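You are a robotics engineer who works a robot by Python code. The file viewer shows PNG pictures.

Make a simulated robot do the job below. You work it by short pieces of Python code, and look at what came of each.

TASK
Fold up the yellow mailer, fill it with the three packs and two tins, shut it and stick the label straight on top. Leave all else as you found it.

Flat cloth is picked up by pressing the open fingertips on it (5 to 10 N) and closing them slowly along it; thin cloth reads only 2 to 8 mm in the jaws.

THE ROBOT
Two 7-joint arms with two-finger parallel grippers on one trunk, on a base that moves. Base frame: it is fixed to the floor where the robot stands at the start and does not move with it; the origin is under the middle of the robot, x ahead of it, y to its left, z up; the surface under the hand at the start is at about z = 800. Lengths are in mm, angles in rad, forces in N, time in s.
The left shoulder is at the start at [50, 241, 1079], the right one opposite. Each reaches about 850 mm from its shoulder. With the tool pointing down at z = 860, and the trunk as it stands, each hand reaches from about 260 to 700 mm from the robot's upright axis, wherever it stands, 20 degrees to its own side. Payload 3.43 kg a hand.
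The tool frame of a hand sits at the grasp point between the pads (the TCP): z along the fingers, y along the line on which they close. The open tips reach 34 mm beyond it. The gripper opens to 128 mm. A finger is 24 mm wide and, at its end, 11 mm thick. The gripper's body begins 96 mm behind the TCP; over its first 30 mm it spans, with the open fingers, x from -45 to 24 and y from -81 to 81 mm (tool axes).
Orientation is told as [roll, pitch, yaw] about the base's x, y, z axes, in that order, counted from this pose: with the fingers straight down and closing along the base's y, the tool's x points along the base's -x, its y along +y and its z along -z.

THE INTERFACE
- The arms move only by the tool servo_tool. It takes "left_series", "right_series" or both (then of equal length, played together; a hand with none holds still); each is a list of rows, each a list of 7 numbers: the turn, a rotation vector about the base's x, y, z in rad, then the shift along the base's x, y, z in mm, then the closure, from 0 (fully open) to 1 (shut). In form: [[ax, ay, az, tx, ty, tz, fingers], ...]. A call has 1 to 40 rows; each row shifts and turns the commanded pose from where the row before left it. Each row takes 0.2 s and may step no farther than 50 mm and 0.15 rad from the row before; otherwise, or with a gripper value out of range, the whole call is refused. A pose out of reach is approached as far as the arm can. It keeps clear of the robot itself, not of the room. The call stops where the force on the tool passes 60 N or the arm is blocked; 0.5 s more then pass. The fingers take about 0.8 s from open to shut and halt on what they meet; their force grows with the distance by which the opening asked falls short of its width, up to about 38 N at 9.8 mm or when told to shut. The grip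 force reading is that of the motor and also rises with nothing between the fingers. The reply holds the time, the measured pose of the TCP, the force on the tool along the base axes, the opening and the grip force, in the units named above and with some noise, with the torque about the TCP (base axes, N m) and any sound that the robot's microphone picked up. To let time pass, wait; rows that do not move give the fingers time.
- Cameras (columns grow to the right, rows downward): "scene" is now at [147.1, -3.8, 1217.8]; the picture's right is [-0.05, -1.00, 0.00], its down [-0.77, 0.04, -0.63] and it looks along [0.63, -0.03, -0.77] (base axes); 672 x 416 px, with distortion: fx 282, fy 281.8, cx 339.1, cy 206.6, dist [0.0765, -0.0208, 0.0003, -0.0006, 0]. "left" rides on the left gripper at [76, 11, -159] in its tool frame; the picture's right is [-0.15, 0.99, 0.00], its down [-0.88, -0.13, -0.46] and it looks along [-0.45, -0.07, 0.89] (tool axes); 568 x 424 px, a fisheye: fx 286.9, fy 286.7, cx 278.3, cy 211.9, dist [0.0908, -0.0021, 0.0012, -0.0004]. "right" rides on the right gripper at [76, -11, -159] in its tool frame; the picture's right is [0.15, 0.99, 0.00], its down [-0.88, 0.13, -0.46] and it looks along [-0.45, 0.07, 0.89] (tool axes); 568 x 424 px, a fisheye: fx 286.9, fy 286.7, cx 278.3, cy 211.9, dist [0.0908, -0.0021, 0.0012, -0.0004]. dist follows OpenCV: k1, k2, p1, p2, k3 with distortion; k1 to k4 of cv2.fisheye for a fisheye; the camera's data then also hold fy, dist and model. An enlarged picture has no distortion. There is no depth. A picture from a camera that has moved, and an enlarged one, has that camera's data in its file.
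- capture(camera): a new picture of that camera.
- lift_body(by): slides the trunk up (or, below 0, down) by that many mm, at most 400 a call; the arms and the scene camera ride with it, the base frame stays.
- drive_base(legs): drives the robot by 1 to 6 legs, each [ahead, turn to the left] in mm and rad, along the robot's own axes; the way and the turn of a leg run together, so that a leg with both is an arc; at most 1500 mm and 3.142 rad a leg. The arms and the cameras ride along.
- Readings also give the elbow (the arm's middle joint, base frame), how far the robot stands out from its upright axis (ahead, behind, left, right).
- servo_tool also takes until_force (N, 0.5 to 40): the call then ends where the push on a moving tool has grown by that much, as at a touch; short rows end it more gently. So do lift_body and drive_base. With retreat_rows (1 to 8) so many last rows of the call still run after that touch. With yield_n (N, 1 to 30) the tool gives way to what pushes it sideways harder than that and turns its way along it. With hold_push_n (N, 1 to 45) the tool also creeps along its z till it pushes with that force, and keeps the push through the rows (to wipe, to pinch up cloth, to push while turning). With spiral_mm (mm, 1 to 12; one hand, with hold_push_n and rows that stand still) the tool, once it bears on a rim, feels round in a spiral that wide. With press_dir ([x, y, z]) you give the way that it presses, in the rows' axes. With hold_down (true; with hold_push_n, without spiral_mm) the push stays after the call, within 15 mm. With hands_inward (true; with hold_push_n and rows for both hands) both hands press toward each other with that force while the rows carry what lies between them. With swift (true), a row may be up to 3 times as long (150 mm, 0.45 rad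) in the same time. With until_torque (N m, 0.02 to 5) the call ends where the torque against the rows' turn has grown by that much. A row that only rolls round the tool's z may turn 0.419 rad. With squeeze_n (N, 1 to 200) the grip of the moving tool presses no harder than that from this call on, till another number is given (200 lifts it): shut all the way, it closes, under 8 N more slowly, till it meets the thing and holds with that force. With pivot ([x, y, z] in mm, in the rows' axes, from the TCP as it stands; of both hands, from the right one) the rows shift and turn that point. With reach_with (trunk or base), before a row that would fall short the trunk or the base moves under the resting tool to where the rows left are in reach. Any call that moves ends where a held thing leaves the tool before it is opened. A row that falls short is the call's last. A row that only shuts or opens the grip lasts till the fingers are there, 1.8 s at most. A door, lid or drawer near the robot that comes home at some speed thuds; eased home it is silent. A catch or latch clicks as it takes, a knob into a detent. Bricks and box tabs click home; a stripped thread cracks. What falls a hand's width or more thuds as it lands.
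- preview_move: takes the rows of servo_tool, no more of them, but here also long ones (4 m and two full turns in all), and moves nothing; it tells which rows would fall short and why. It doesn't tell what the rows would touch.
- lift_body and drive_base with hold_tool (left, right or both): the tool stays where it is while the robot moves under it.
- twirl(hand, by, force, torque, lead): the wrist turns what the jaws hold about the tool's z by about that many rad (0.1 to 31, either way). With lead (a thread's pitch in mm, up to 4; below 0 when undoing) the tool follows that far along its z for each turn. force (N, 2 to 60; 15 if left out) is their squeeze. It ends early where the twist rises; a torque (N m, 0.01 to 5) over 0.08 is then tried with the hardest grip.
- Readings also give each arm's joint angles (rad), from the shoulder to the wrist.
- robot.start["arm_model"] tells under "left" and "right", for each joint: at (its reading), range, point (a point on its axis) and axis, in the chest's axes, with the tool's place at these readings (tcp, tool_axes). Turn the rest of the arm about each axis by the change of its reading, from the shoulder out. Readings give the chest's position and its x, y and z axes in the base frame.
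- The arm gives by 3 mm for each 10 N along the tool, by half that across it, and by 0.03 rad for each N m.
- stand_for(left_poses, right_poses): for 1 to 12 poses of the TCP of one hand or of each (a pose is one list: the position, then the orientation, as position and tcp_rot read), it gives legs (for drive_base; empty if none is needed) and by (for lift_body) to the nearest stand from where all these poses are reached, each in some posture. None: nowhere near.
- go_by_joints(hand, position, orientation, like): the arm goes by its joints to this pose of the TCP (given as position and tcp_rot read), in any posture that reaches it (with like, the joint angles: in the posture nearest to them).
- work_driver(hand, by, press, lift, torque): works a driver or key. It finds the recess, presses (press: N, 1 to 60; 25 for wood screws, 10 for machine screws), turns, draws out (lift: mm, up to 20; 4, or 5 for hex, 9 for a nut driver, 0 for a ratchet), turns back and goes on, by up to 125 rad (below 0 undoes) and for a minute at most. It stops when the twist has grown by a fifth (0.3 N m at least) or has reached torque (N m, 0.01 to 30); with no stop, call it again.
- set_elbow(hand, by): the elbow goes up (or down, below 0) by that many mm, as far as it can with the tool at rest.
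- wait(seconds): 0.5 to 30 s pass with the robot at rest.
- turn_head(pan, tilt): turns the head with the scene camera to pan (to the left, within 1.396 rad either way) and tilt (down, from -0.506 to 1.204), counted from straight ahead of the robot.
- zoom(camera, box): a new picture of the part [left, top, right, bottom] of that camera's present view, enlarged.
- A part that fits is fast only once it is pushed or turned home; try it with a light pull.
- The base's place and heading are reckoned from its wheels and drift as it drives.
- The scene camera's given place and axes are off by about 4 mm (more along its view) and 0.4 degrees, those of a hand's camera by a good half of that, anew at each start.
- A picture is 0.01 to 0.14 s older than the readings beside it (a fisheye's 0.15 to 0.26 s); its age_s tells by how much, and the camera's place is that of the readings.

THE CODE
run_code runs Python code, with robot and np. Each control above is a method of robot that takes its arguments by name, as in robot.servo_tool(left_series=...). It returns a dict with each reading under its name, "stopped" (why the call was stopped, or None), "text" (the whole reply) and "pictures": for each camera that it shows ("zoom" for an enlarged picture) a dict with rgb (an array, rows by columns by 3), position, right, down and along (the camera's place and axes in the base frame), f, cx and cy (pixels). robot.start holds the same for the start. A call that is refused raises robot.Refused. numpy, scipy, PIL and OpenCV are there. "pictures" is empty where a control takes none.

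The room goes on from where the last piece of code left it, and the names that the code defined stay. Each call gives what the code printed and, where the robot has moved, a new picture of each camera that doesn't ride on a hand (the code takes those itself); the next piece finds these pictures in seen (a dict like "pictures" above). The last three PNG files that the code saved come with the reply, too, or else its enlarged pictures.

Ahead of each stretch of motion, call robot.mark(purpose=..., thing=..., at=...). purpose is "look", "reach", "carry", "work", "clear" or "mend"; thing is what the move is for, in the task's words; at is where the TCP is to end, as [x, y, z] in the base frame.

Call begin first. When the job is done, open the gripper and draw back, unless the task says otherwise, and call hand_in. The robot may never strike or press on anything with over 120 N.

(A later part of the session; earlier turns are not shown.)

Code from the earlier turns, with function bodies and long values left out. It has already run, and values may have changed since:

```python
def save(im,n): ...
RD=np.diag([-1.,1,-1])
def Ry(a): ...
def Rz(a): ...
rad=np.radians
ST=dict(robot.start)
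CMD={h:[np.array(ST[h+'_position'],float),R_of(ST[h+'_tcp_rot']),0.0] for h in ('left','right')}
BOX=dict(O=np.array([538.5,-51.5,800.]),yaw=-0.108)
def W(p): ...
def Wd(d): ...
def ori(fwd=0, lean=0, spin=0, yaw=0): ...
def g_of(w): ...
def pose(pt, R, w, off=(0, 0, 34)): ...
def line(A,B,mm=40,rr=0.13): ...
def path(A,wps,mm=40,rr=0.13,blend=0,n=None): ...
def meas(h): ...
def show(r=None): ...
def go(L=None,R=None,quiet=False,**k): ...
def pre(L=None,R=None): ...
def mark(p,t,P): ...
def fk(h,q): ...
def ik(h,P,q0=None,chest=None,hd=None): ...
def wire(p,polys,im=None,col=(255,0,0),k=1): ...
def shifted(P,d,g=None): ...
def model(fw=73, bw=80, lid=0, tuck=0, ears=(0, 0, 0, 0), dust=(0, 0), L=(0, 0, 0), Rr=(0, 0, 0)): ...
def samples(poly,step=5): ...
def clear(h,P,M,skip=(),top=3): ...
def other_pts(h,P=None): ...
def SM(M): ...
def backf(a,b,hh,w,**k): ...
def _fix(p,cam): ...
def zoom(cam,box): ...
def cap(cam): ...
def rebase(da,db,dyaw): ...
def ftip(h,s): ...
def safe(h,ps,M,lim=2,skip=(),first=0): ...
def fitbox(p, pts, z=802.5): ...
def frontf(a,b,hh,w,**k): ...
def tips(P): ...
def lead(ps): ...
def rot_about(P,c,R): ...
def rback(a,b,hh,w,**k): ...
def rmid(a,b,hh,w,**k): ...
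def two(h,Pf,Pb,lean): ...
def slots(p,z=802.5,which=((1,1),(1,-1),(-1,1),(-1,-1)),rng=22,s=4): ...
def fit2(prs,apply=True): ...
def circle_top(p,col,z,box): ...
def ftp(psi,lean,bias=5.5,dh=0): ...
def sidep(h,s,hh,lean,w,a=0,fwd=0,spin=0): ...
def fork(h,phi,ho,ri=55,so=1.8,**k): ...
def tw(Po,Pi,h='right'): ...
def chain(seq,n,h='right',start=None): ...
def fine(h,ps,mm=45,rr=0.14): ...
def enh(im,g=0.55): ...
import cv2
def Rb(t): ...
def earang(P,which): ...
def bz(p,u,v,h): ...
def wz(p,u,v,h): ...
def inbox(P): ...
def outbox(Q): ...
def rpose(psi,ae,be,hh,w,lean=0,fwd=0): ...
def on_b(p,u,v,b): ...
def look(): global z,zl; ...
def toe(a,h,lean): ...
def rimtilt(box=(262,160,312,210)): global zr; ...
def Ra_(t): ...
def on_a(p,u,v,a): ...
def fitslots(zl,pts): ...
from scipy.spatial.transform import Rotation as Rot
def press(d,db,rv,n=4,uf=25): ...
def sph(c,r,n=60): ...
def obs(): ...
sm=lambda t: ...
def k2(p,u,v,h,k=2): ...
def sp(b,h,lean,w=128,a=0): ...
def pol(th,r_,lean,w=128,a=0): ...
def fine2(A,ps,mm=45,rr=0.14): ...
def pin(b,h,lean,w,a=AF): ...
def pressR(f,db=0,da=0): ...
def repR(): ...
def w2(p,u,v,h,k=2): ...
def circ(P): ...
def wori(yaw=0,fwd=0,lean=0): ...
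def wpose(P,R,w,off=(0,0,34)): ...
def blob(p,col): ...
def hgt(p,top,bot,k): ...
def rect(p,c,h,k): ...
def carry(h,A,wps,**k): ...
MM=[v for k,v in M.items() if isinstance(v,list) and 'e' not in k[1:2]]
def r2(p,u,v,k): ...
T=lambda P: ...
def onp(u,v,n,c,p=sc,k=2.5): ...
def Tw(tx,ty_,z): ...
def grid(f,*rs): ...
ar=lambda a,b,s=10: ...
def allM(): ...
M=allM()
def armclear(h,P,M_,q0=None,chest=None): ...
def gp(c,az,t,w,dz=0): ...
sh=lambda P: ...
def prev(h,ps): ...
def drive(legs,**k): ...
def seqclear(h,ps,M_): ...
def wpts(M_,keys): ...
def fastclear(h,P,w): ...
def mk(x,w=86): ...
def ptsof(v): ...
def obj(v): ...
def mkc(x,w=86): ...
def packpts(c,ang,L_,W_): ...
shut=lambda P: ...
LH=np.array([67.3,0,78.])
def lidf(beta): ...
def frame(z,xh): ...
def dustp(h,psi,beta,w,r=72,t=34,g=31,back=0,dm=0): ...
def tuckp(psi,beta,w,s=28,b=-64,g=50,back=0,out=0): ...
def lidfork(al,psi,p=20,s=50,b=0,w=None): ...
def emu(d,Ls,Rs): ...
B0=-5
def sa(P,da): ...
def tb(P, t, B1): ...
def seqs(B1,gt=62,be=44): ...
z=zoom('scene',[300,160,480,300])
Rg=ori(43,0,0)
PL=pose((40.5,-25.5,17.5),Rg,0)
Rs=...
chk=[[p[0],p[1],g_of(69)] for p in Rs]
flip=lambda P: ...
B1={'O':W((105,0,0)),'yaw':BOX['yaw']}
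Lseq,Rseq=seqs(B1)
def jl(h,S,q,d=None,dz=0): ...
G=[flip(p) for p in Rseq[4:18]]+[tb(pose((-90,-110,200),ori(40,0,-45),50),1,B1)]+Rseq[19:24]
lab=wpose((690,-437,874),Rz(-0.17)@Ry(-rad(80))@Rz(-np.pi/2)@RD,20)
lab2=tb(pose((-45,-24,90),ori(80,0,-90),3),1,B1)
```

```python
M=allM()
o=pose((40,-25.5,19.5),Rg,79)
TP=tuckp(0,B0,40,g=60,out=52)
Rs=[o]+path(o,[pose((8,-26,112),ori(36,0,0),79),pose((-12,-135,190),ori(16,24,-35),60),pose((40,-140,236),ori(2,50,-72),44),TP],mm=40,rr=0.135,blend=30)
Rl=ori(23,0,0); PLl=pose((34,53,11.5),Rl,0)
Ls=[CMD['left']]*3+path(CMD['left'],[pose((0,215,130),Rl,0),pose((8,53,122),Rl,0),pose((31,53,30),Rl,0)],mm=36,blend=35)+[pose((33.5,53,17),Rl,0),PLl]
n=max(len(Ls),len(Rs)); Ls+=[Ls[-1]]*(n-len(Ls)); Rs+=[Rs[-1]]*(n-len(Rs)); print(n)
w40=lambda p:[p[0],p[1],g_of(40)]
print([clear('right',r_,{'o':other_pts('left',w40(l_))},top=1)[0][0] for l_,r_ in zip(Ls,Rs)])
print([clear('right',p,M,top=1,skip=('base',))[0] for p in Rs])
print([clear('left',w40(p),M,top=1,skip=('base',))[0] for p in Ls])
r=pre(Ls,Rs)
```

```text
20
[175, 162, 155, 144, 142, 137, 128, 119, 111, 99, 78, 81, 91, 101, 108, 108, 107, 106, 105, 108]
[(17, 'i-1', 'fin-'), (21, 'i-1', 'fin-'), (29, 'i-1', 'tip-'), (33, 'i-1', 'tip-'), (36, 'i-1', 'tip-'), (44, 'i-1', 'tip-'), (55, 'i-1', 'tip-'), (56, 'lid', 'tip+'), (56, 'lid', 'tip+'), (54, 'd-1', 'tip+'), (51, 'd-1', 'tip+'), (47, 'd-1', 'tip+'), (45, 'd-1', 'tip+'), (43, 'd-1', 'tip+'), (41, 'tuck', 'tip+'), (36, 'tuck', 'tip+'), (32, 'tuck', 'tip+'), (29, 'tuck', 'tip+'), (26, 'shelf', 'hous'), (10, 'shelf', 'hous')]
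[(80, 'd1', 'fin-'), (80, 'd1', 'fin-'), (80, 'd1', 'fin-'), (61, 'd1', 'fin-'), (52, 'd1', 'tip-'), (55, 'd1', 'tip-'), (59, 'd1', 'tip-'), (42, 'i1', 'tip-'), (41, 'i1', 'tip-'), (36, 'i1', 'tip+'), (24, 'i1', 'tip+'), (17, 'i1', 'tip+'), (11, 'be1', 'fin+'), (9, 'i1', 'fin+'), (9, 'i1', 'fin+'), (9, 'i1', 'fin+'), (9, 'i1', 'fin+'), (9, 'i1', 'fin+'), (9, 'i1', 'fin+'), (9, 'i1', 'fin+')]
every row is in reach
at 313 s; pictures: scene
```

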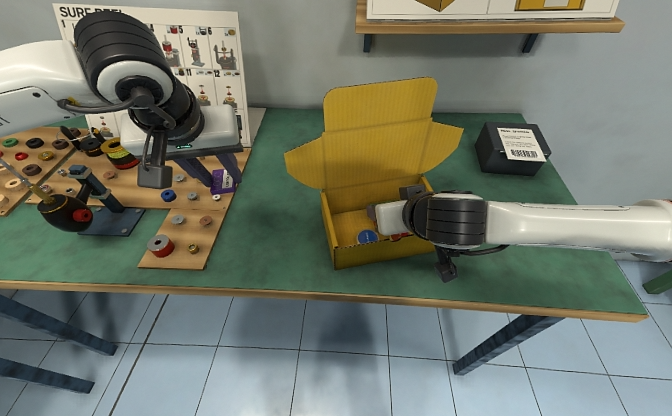

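```python
BP=2
TP=tuckp(0,BP,40,g=60,out=52)
Rs=[o]+path(o,[pose((8,-26,112),ori(36,0,0),79),pose((-12,-135,190),ori(16,24,-35),60),pose((30,-138,234),ori(8,50,-72),44),TP],mm=40,rr=0.135,blend=30)
PLl=pose((34,53,11.5),Rl,0)
Ls=[CMD['left']]*3+path(CMD['left'],[pose((0,215,130),Rl,0),pose((8,52,122),Rl,0),pose((31,52.5,30),Rl,0)],mm=32,blend=35)+[pose((33.5,53,17),Rl,0),PLl]
n=max(len(Ls),len(Rs)); Ls+=[Ls[-1]]*(n-len(Ls)); Rs+=[Rs[-1]]*(n-len(Rs)); print(n)
c1=[clear('right',r_,{'o':other_pts('left',w40(l_))},top=1)[0][0] for l_,r_ in zip(Ls,Rs)]; c2=[clear('right',p,M,top=1,skip=('base',))[0] for p in Rs]; print(c1,c2[-4:])
if 'every row' in pre(Ls,Rs)['text'] and min(c1)>30 and min(c2)[0]>14:
    mark('clear','green pack',Rs[-1]); go(R=Rs[:1],quiet=True)
    mark('carry','purple pack',PLl)
    go(Ls[1:],Rs[1:])
    zl=zoom('left',[150,70,400,270]); save(cv2.resize(zl['rgb'],None,fx=1.5,fy=1.5),'l.png')
    pr_=cap('right'); MM=[v for k,v in M.items() if isinstance(v,list) and k[1:2]!='e']; save(wire(pr_,MM,k=2),'r.png')
```

```text
20
[175, 163, 155, 146, 148, 147, 147, 143, 139, 134, 116, 93, 88, 92, 100, 102, 102, 99, 97, 96] [(38, 'tuck', 'tip+'), (33, 'tuck', 'tip+'), (25, 'tuck', 'tip+'), (19, 'tuck', 'tip+')]
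every row is in reach
t 318.9 stopped: None
  left tip(box) [32.5 49.6 11.3] dcmd [-1.5 -3.1 -0.2] drot [-0.004 -0.001 -0.01 ] F(box) [ 0.7  0.3 10.9] M [-0.04, 0.0, -0.01] w 38.9 gf 18.7
  right tip(box) [  61.2 -121.4  234.7] dcmd [-0.2 -5.5  2.6] drot [0.005 0.007 0.014] F(box) [ 0.5 -0.3  0.2] M [0.04, 0.0, 0.0] w 39.7 gf 0.0
  | left joints allow a turn about the tool's z of: [1.571, -4.887]
  | right joints allow a turn about the tool's z of: [4.712, -1.571]
at 319 s; pictures: scene, l.png, r.png
```

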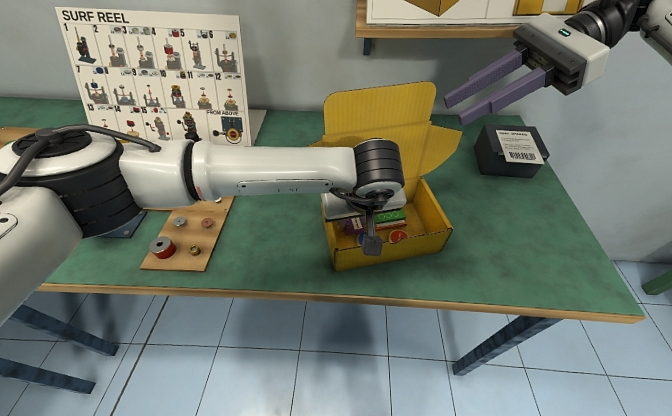

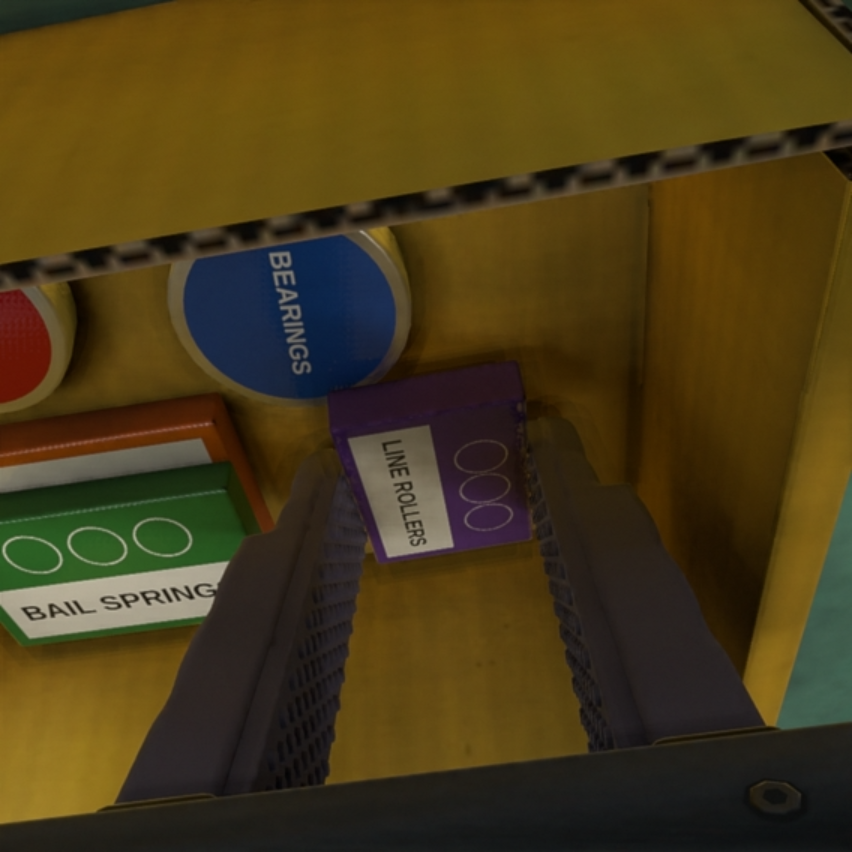

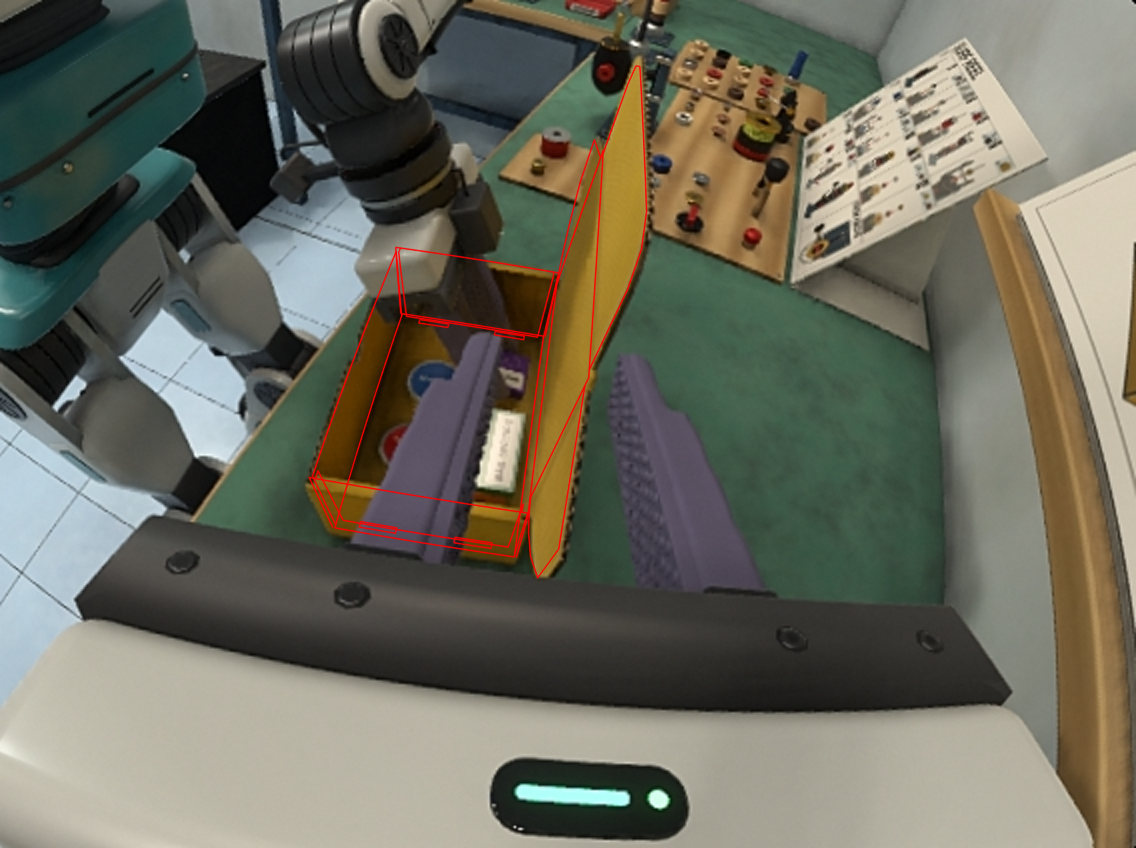

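```python
Ls=[pose((34.5,54,17),Rl,0),pose((38,57,16.5),Rl,0),pose((38,57,12),Rl,0),pose((38,57,10.5),Rl,0),pose((38,57,10.5),Rl,0)]
mark('mend','purple pack',Ls[-1])
go(Ls)
zl=zoom('left',[150,70,400,270]); save(cv2.resize(zl['rgb'],None,fx=1.5,fy=1.5),'l.png')
```

```text
t 320.0 stopped: None
  left tip(box) [36.  52.1 11.6] dcmd [-2.1 -4.6  1.1] drot [-0.004 -0.001 -0.013] F(box) [-2.2 -0.1  9.2] M [0.02, -0.05, 0.03] w 38.9 gf 18.3
  right tip(box) [  60.9 -121.5  235. ] dcmd [-0.4 -5.6  2.9] drot [0.005 0.007 0.016] F(box) [-0.7 -0.2  0. ] M [0.01, 0.0, 0.03] w 39.7 gf 0.0
  | left joints allow a turn about the tool's z of: [1.571, -4.887]
at 320 s; pictures: scene, l.png
```

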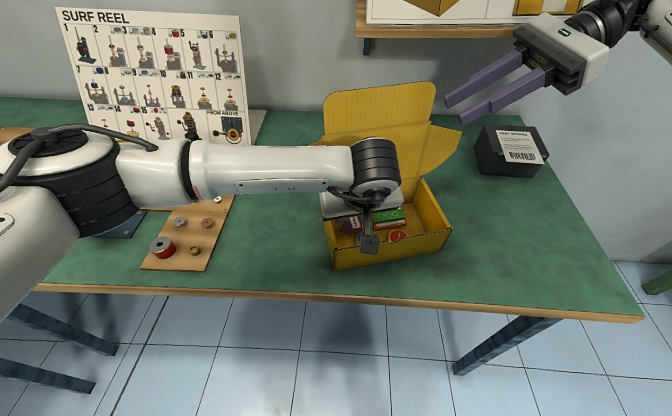

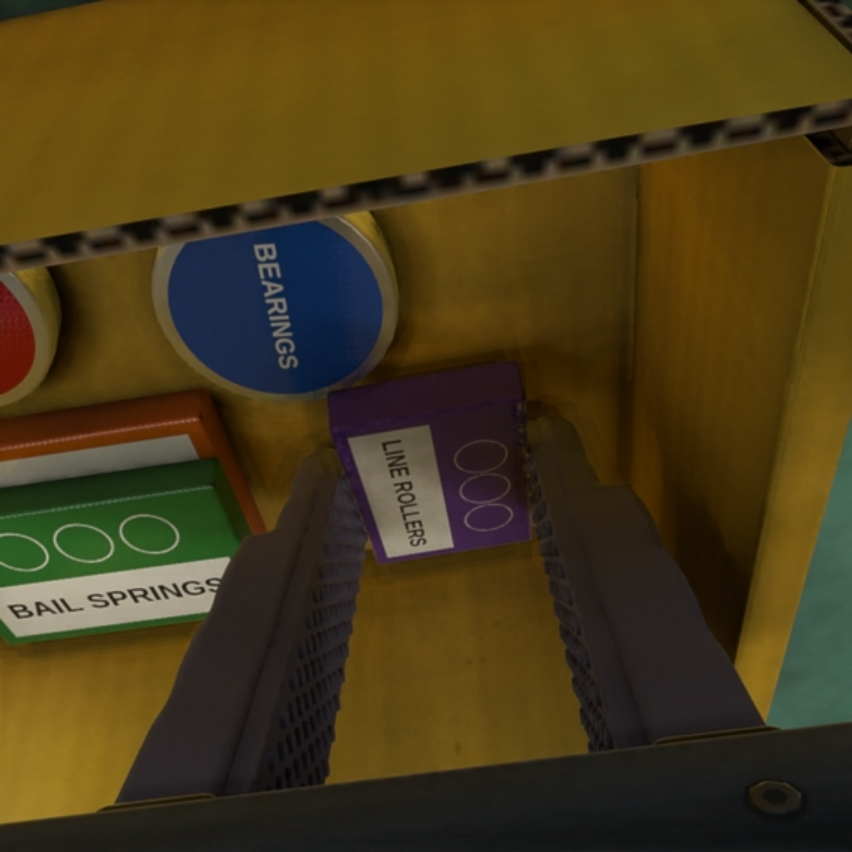

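```python
o=pose((37,56,16),Rl,47)
LP=dustp('left',0,-5.5,40,back=56)
Ls=[o,o]+path(o,[pose((12,54,118),ori(21,0,0),47),pose((0,125,190),ori(12,-10,32),44),pose((45,160,212),ori(2,-26,72),40),LP],mm=36,rr=0.135,blend=25)
M['other']=other_pts('right')
if safe('left',Ls,M,lim=2,skip=('base',)):
    mark('clear','purple pack',LP); go(Ls[:2],quiet=True)
    mark('reach','left dust flap of the mailer',dustp('left',0,-5.5,3))
    go(Ls[2:])
    pl_=cap('left'); pr_=cap('right'); z=zoom('scene',[280,60,490,290])
    save(wire(pl_,MM,k=2),'l.png'); save(wire(pr_,MM,k=2),'r.png'); save(wire(z,MM,k=2),'w.png')
```

```text
[(3, 'i1', 'fin+'), (3, 'i1', 'fin+'), (9, 'i1', 'fin+'), (16, 'i1', 'tip+'), (32, 'i1', 'tip+'), (48, 'i1', 'tip+'), (48, 'lid', 'tip-'), (49, 'lid', 'tip-'), (49, 'd1', 'tip-'), (45, 'd1', 'tip-'), (39, 'd1', 'tip-'), (34, 'd1', 'tip-'), (30, 'd1', 'tip-'), (29, 'd1', 'tip-'), (29, 'd1', 'tip-'), (30, 'd1', 'tip-'), (28, 'd1', 'tip-'), (25, 'd1', 'tip-'), (26, 'd1', 'tip+')]
every row is in reach
t 325.6 stopped: None
  left tip(box) [ 78.8 152.  192.9] dcmd [ 0.1 -6.2 -4.7] drot [-0.004 -0.002 -0.006] F(box) [ 1.5  0.5 -0.2] M [0.0, -0.02, 0.0] w 40.3 gf 0.0
  right tip(box) [  62.5 -121.2  234.4] dcmd [ 1.1 -5.3  2.3] drot [0.004 0.008 0.016] F(box) [-0.5 -0.8  0.3] M [-0.02, 0.03, 0.02] w 39.7 gf 0.1
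  | left joints allow a turn about the tool's z of: [2.443, -3.491]
at 326 s; pictures: scene, l.png, r.png, w.png
```

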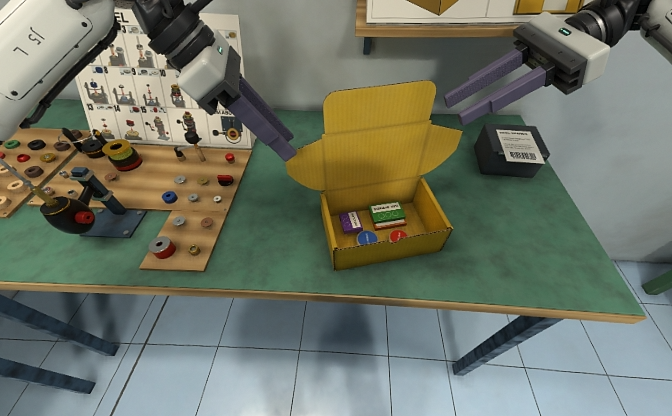

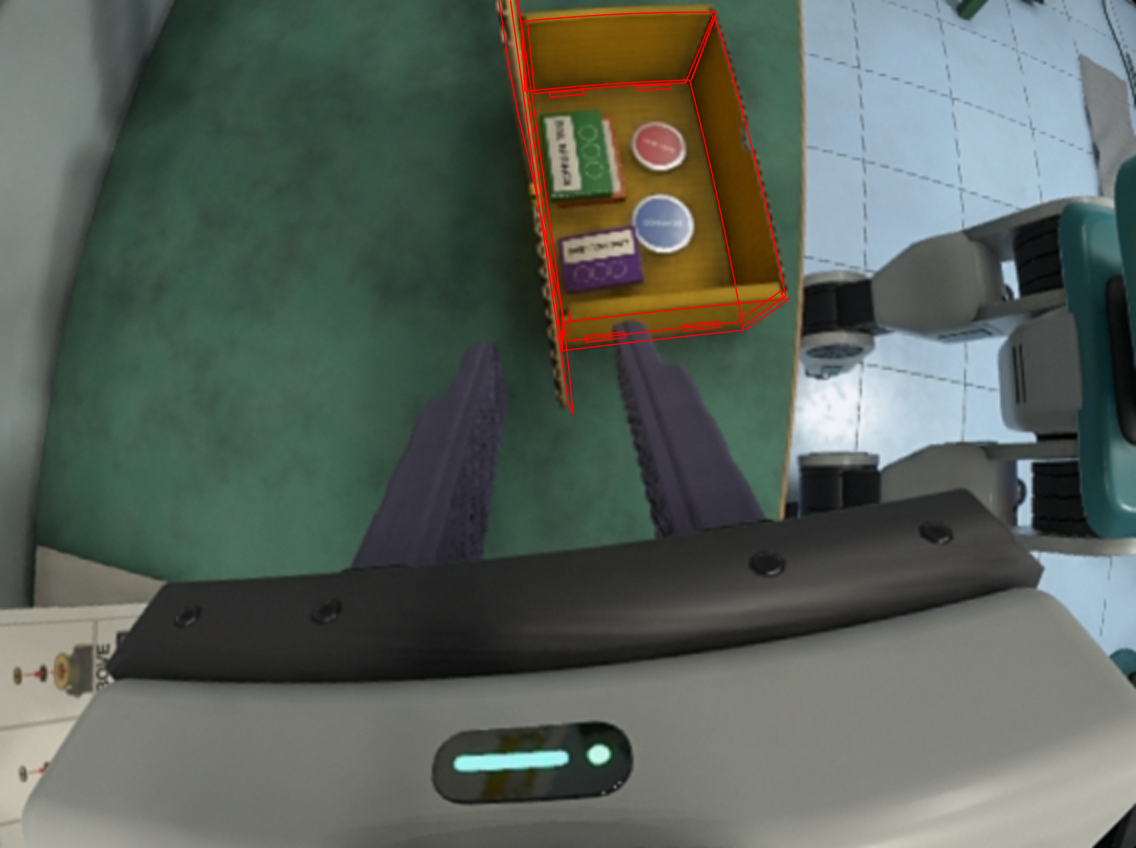

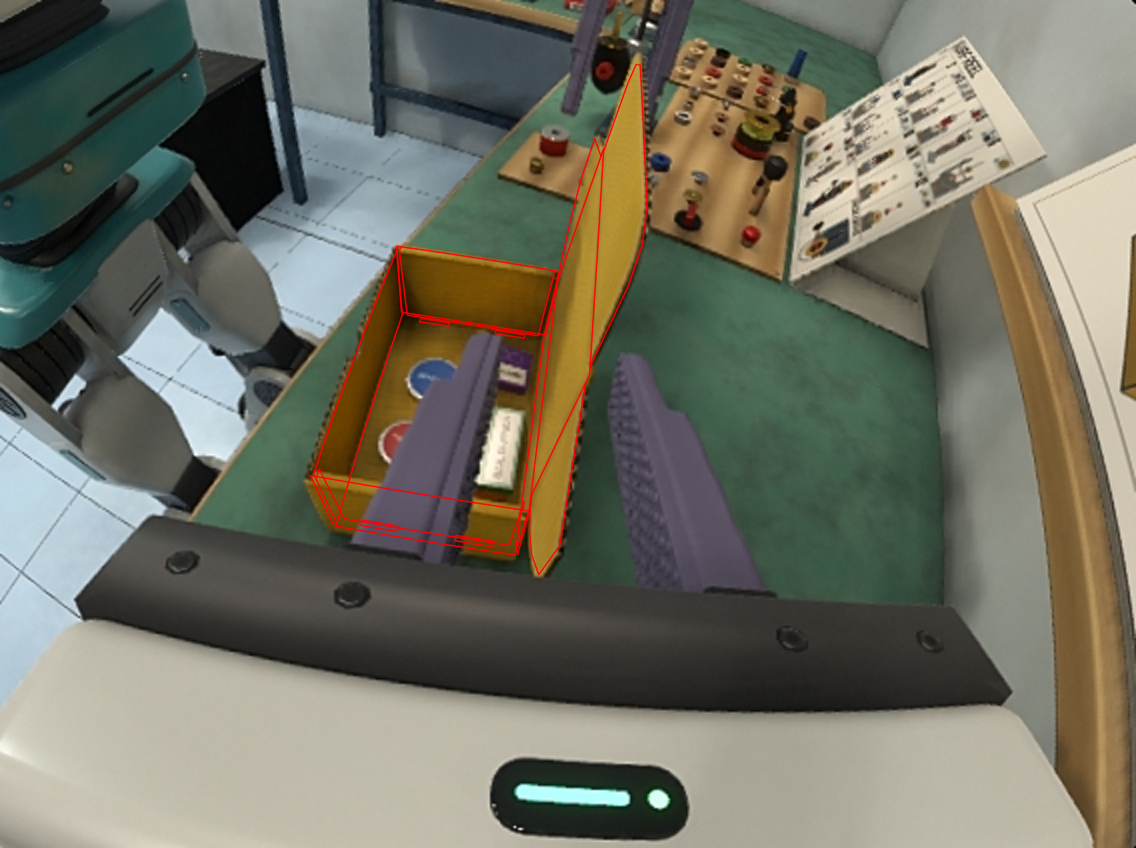

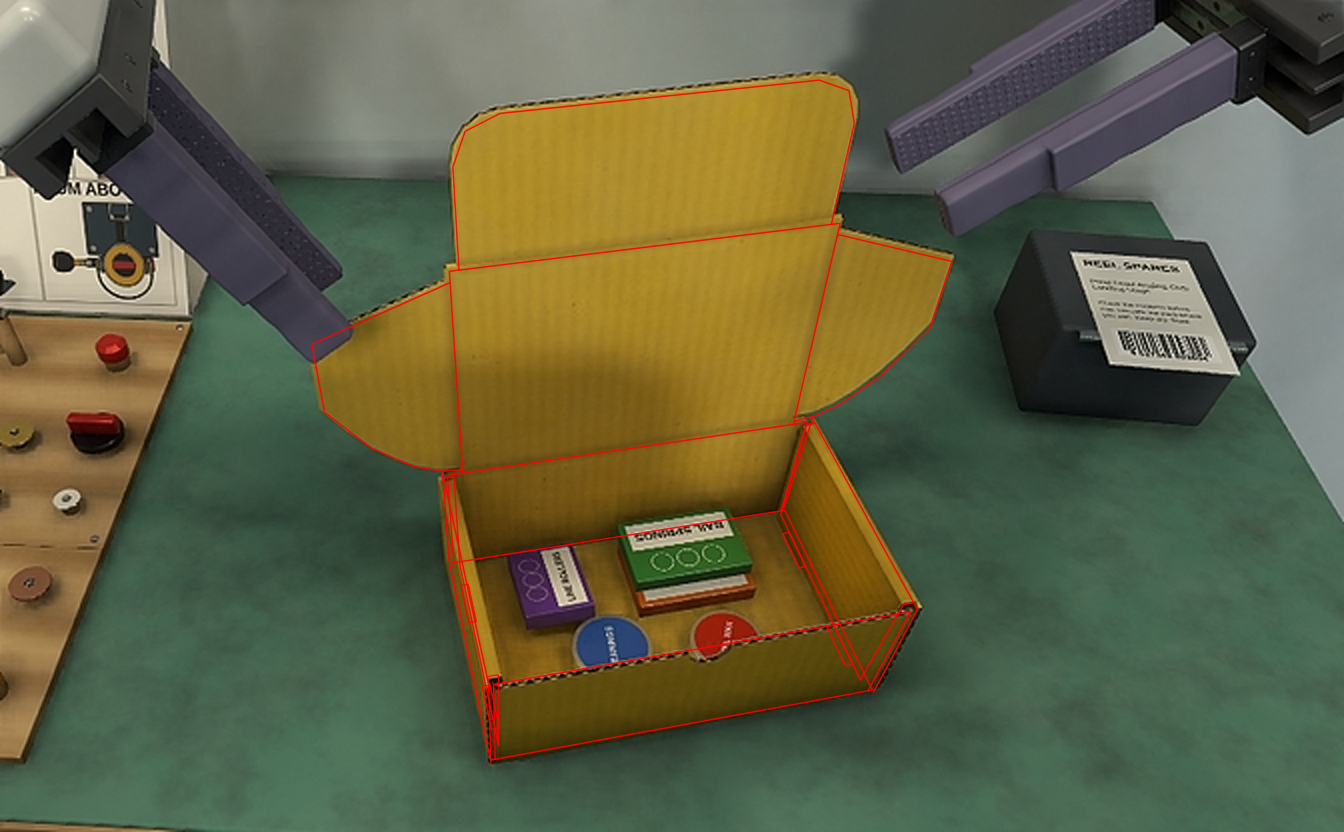

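```python
for h in CMD: m=meas(h); CMD[h]=[m[0],m[1],CMD[h][2]]
zl=zoom('left',[240,60,420,240]); zr=zoom('right',[140,120,340,320])
save(wire(zl,MM,k=2),'l.png'); save(wire(zr,MM,k=2),'r.png')
```

```text
at 326 s; pictures: l.png, r.png
```

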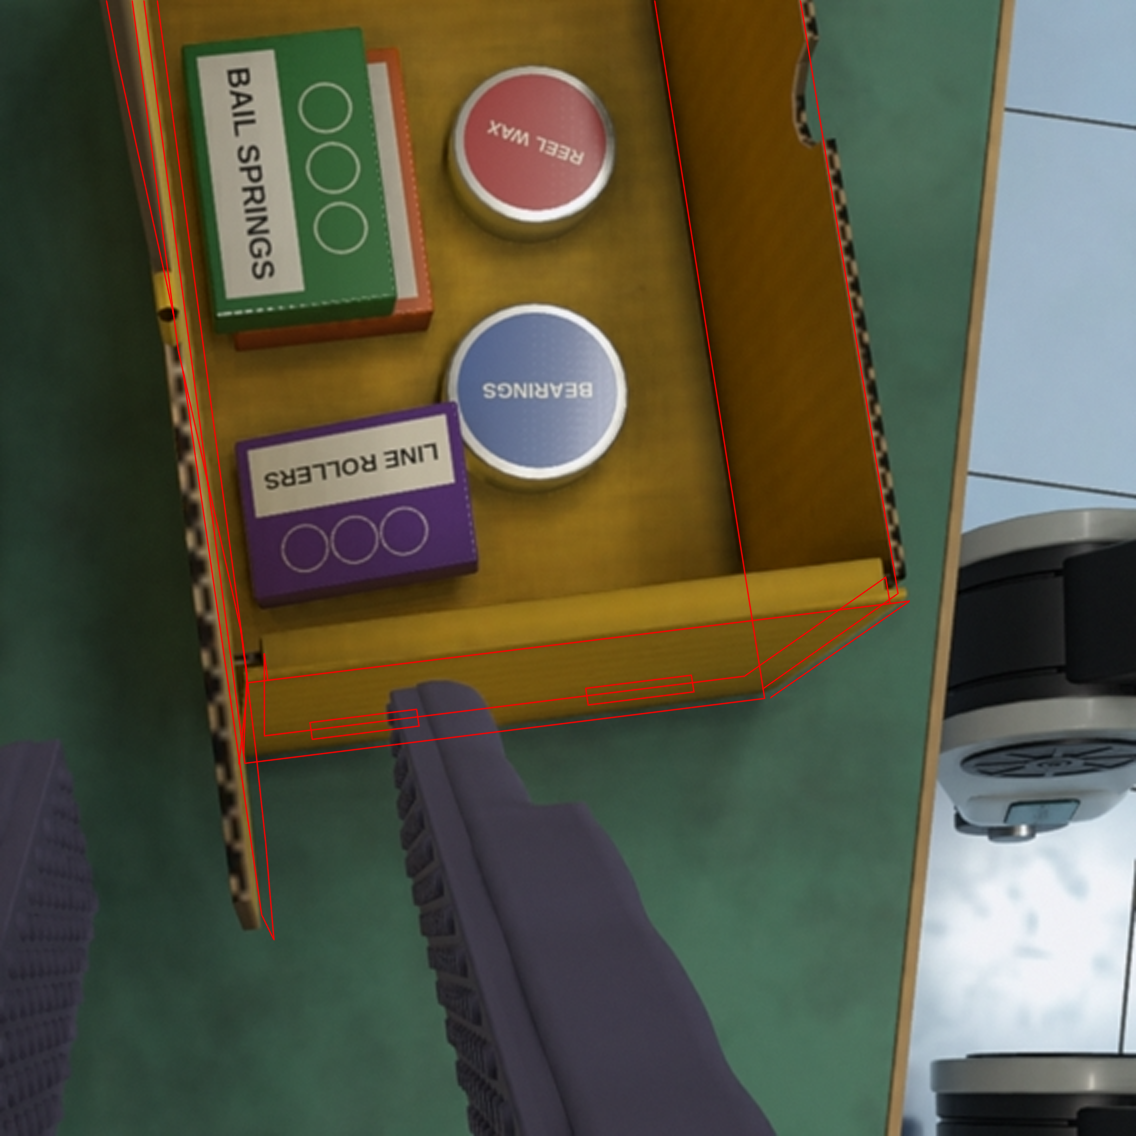

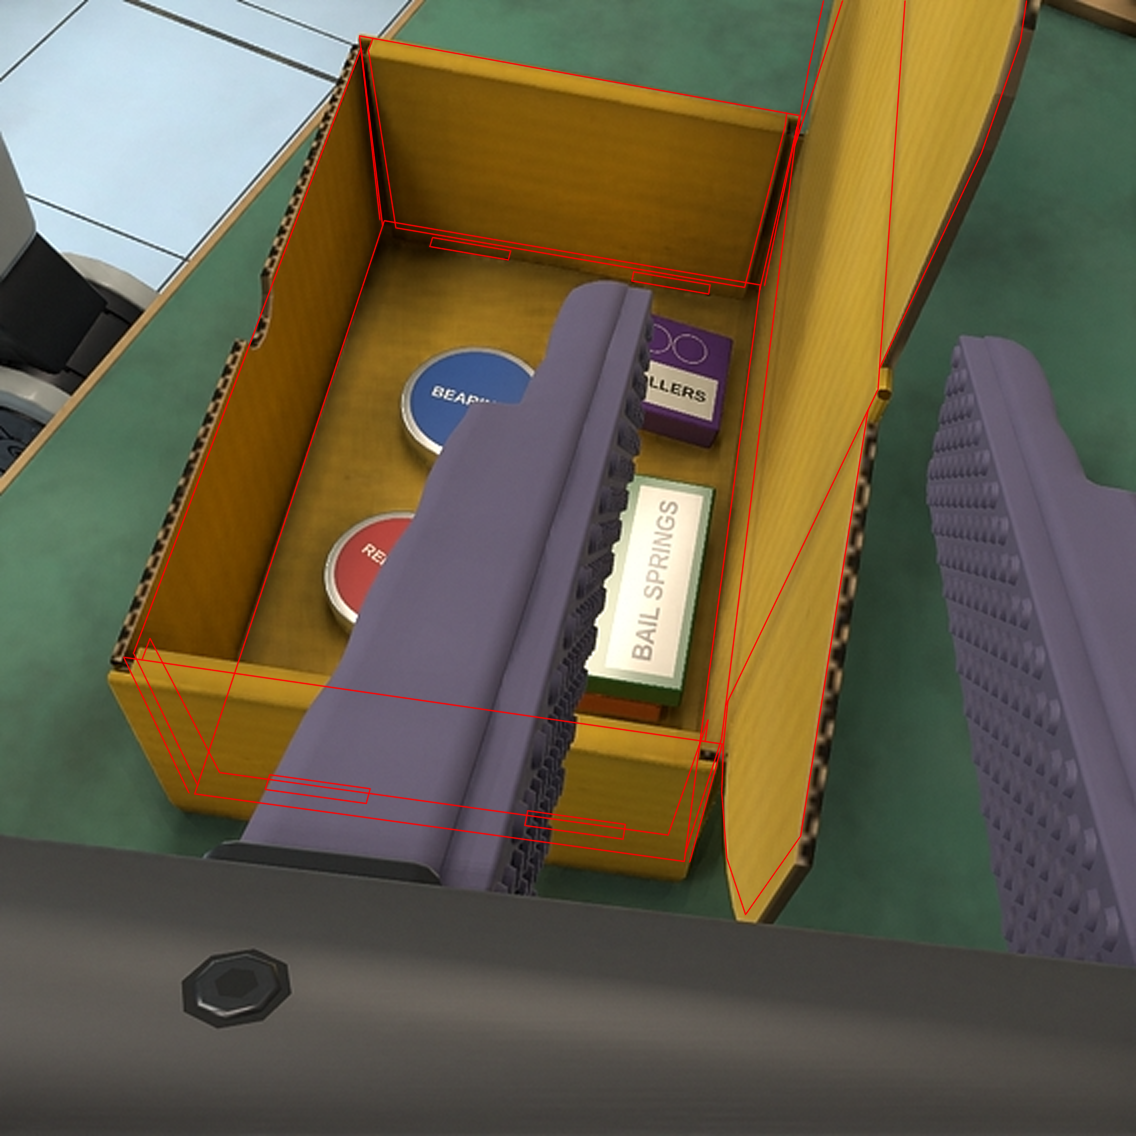

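```python
rebase(0.3,-3,0)
def MM_(beta=-5.8,tuck=0,dust=(0,0),ob=True):
    M_=model(fw=89.5,bw=89,lid=beta+1,tuck=tuck,dust=dust,ears=(90,90,90,90),L=(90,90,90),Rr=(90,90,90))
    for k in ('fe1','fe-1','be1','be-1'): M_.pop(k)
    if ob: M_.update(obs())
    return M_
def wires(**k): return [v for n_,v in MM_(ob=False,**k).items() if not n_.startswith('slot')]
M=MM_()
Ls=line(CMD['left'],dustp('left',0,-5.8,26),20)+[dustp('left',0,-5.8,0)]
print([clear('left',p,M,top=1)[0] for p in Ls[:-1]])
mark('reach','left dust flap of the mailer',Ls[-1])
go(Ls,squeeze_n=200)
pl_=cap('left'); pr_=cap('right')
save(wire(pl_,wires(),k=2),'l.png'); save(wire(pr_,wires(),k=2),'r.png')
```

```text
[(17, 'd1', 'tip-'), (15, 'd1', 'tip+'), (13, 'd1', 'tip+')]
t 327.3 stopped: None
  left tip(box) [ 74.7 131.6 150.3] dcmd [-0.3  2.3  0.7] drot [-0.002 -0.008  0.006] F(box) [0.5 0.  0.6] M [-0.02, -0.05, 0.0] w 1.9 gf 37.9
  right tip(box) [  62.2 -117.9  234.4] dcmd [0.  0.3 0. ] drot [0. 0. 0.] F(box) [-0.5 -0.1 -0.3] M [0.01, -0.01, 0.0] w 39.7 gf 0.0
  | left joints allow a turn about the tool's z of: [2.443, -3.491]
at 327 s; pictures: scene, l.png, r.png
```

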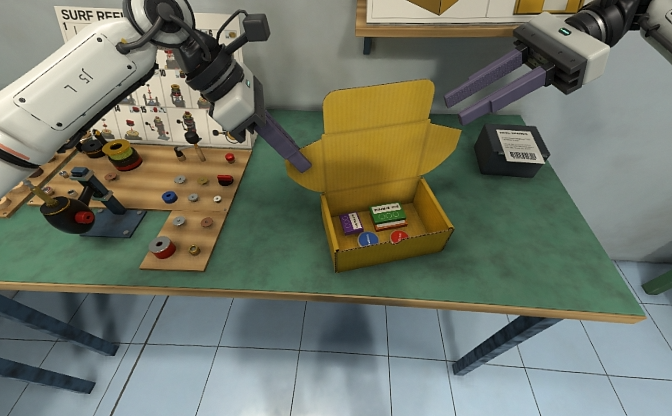

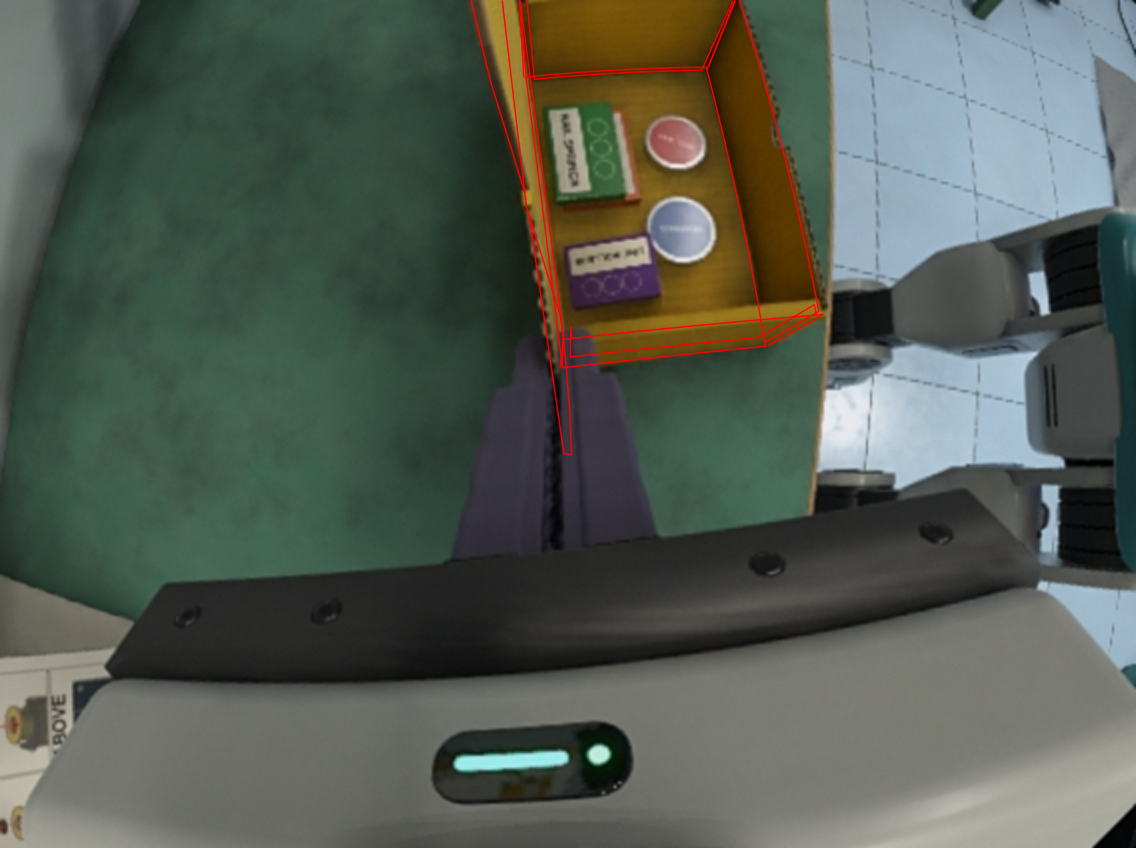

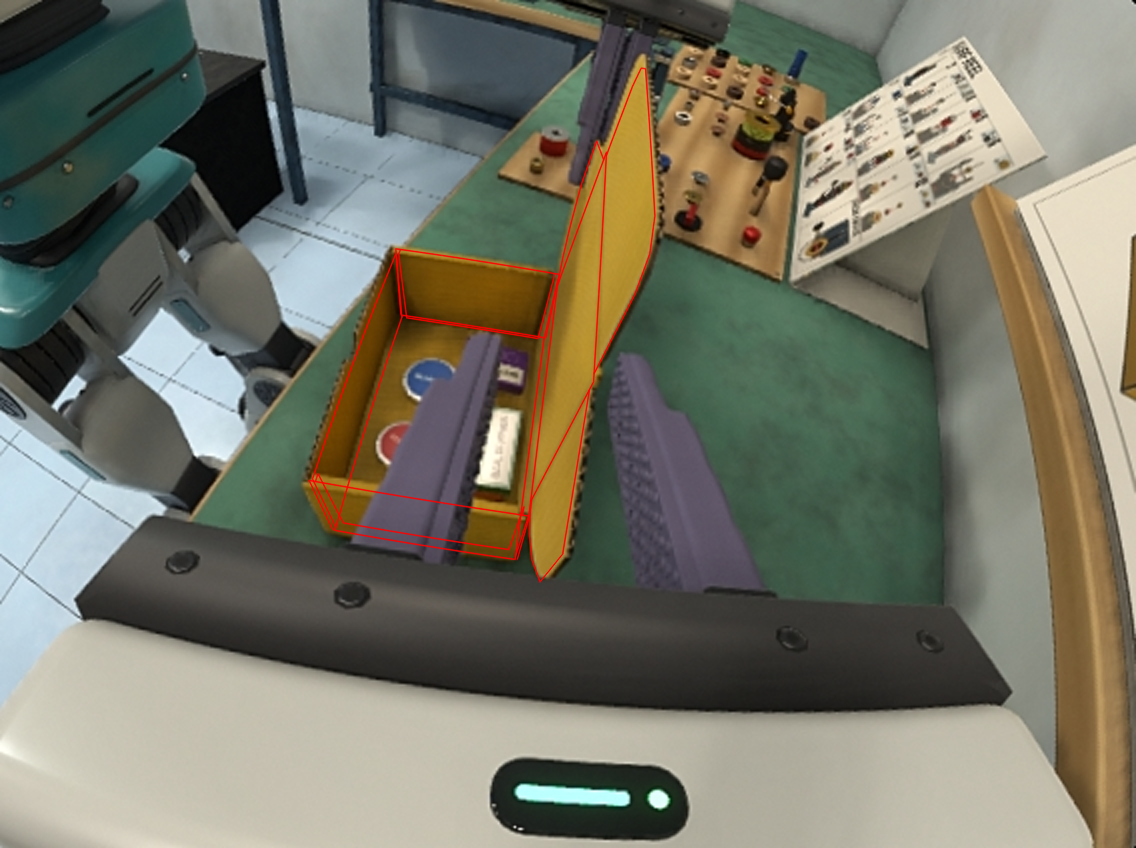

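```python
ps_={c:cap(c) for c in ('scene','left','right')}
for c,p in ps_.items(): save(wire(p,wires(),k=2),f'{c}.png')
show()
print(ST['left_joint angles'],ST['right_joint angles'],ST['chest position'])
```

```text
t 327.3 stopped: None
  left tip(box) [ 74.7 131.6 150.3] dcmd [-0.3  2.3  0.7] drot [-0.002 -0.008  0.006] F(box) [0.5 0.  0.6] M [-0.02, -0.05, 0.0] w 1.9 gf 37.9
  right tip(box) [  62.2 -117.9  234.4] dcmd [0.  0.3 0. ] drot [0. 0. 0.] F(box) [-0.5 -0.1 -0.3] M [0.01, -0.01, 0.0] w 39.7 gf 0.0
  | left joints allow a turn about the tool's z of: [2.443, -3.491]
[1.274, 0.489, -1.028, 1.428, -1.534, 1.501, -0.529] [1.391, 0.702, -1.054, 0.778, -0.881, 1.778, -1.518] [81.2, 2.6, 1157.2]
at 327 s; pictures: scene.png, left.png, right.png
```

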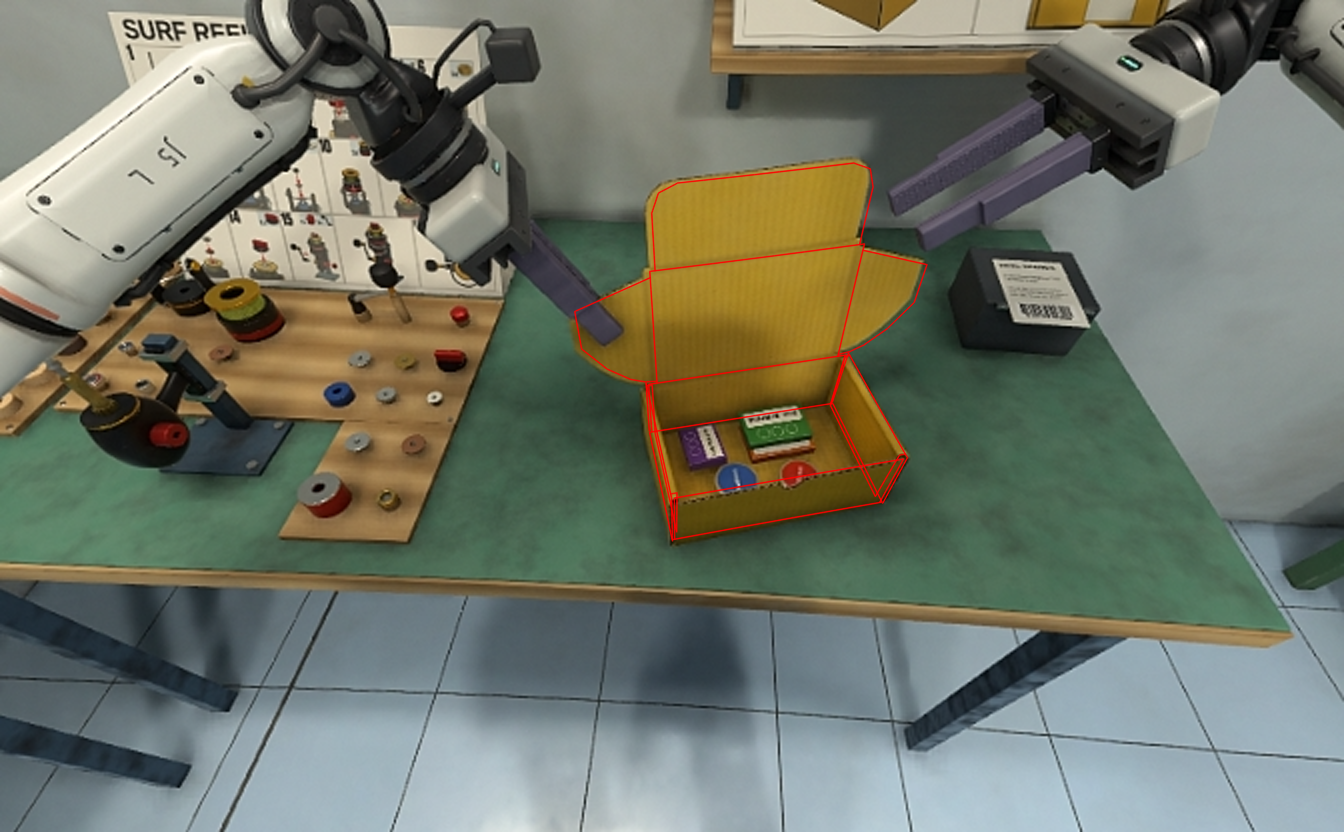

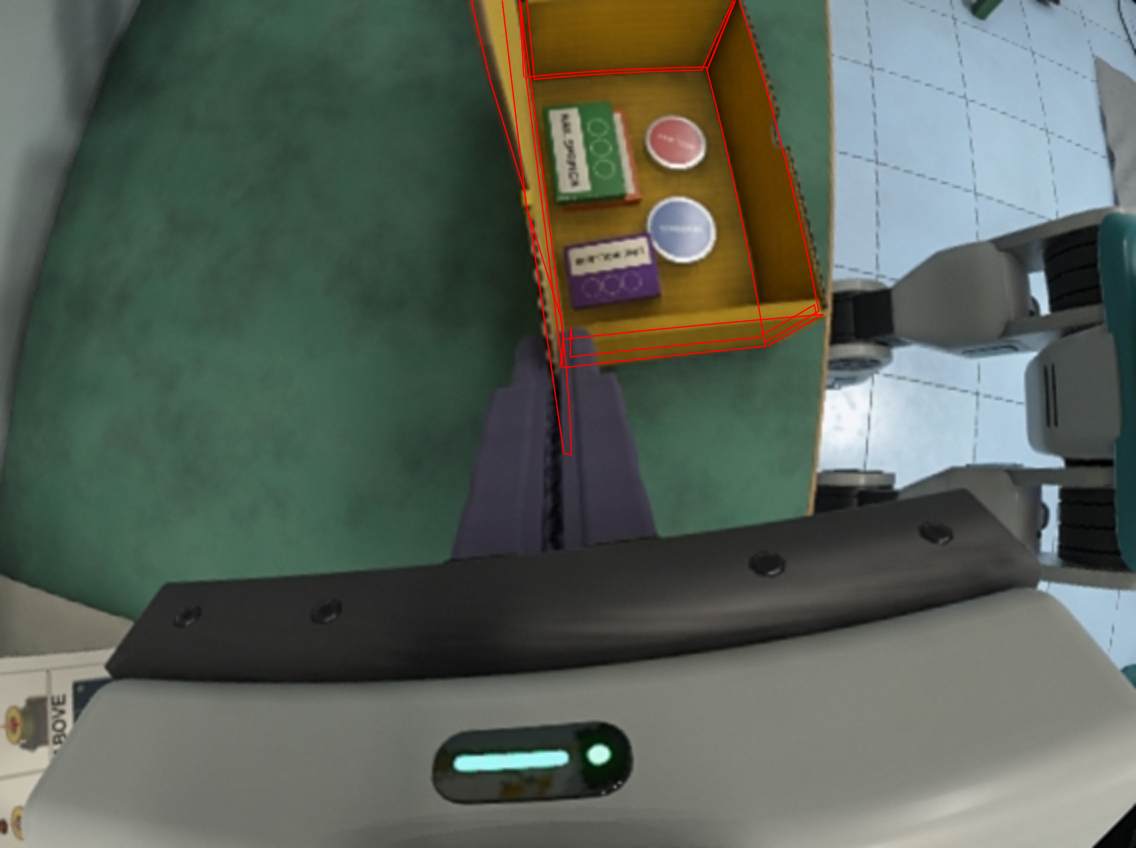

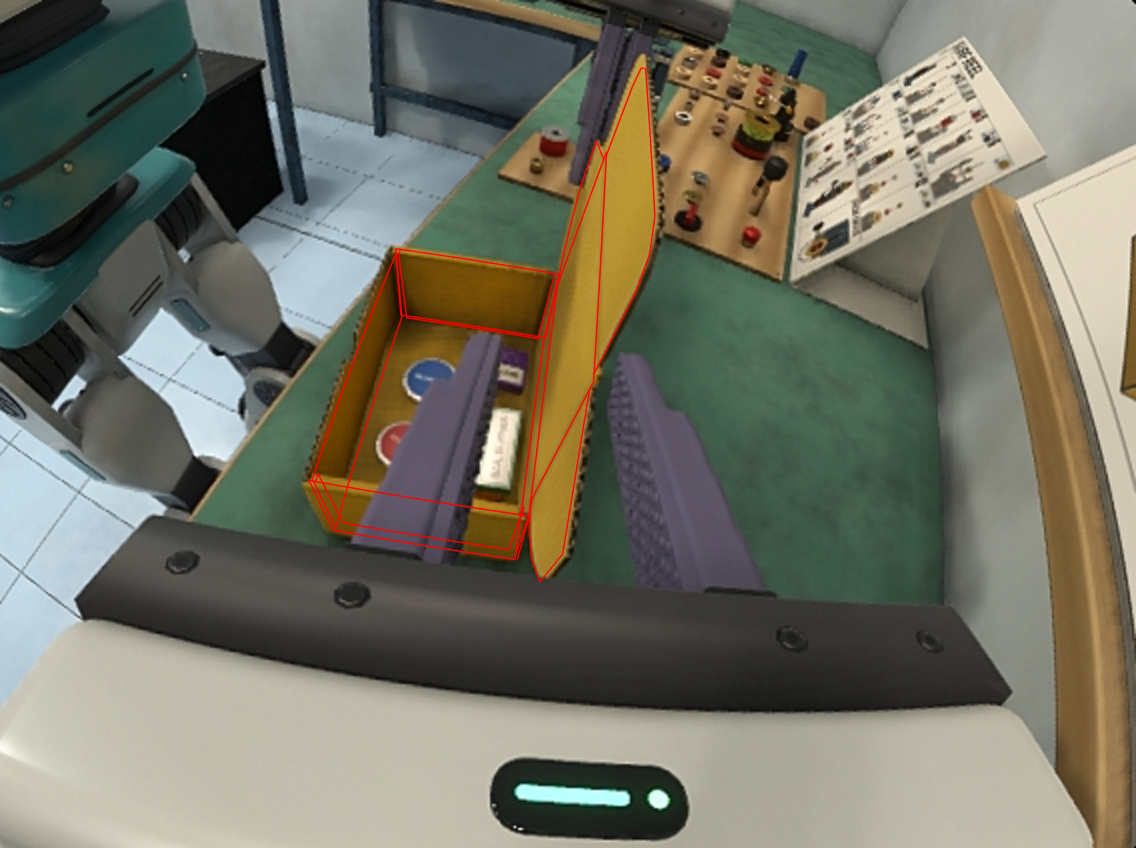

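```python
base=CMD['left']
# keep the true grasp offset: rotate the present commanded pose about the lid hinge
def lidrot(P,dbeta): return rot_about(P,W(LH),Rot.from_rotvec(Wd((0,-1,0))*rad(dbeta)).as_matrix())
chk=lidrot(dustp('left',0,-5.8,0),7.8); ref=dustp('left',0,2,0)
print((chk[0]-ref[0]).round(2),Rot.from_matrix(chk[1]@ref[1].T).as_rotvec().round(4), (base[0]-dustp('left',0,-5.8,0)[0]).round(1))
Ls=[lidrot(base,d) for d in (2.6,5.2,7.8)]
print(tips(CMD['right']),tips(tuckp(0,2,40,g=60,out=52)))
pre(Ls)
mark('work','lid of the yellow mailer',Ls[-1])
r=go(Ls)
for c in ('right',):
    p=cap(c); save(wire(p,wires(beta=2),k=2),f'{c}.png')
```

```text
[ 0. -0.  0.] [-0. -0.  0.] [0. 0. 0.]
[[42.0, -119.0, 234.0], [82.0, -118.0, 235.0]] [[42.0, -116.0, 231.0], [82.0, -116.0, 233.0]]
every row is in reach
t 328.4 stopped: None
  left tip(box) [ 64.3 132.9 150.5] dcmd [-0.8  3.4  0.5] drot [-0.    -0.007  0.008] F(box) [1.  0.3 1.2] M [0.07, 0.1, 0.04] w 1.9 gf 37.7
  right tip(box) [  62.2 -118.   234.4] dcmd [0.  0.2 0. ] drot [ 0.002 -0.    -0.001] F(box) [ 0.6 -0.7  0.3] M [-0.02, -0.05, 0.01] w 39.7 gf 0.2
  | left joints allow a turn about the tool's z of: [2.443, -3.491]
at 328 s; pictures: scene, right.png
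```

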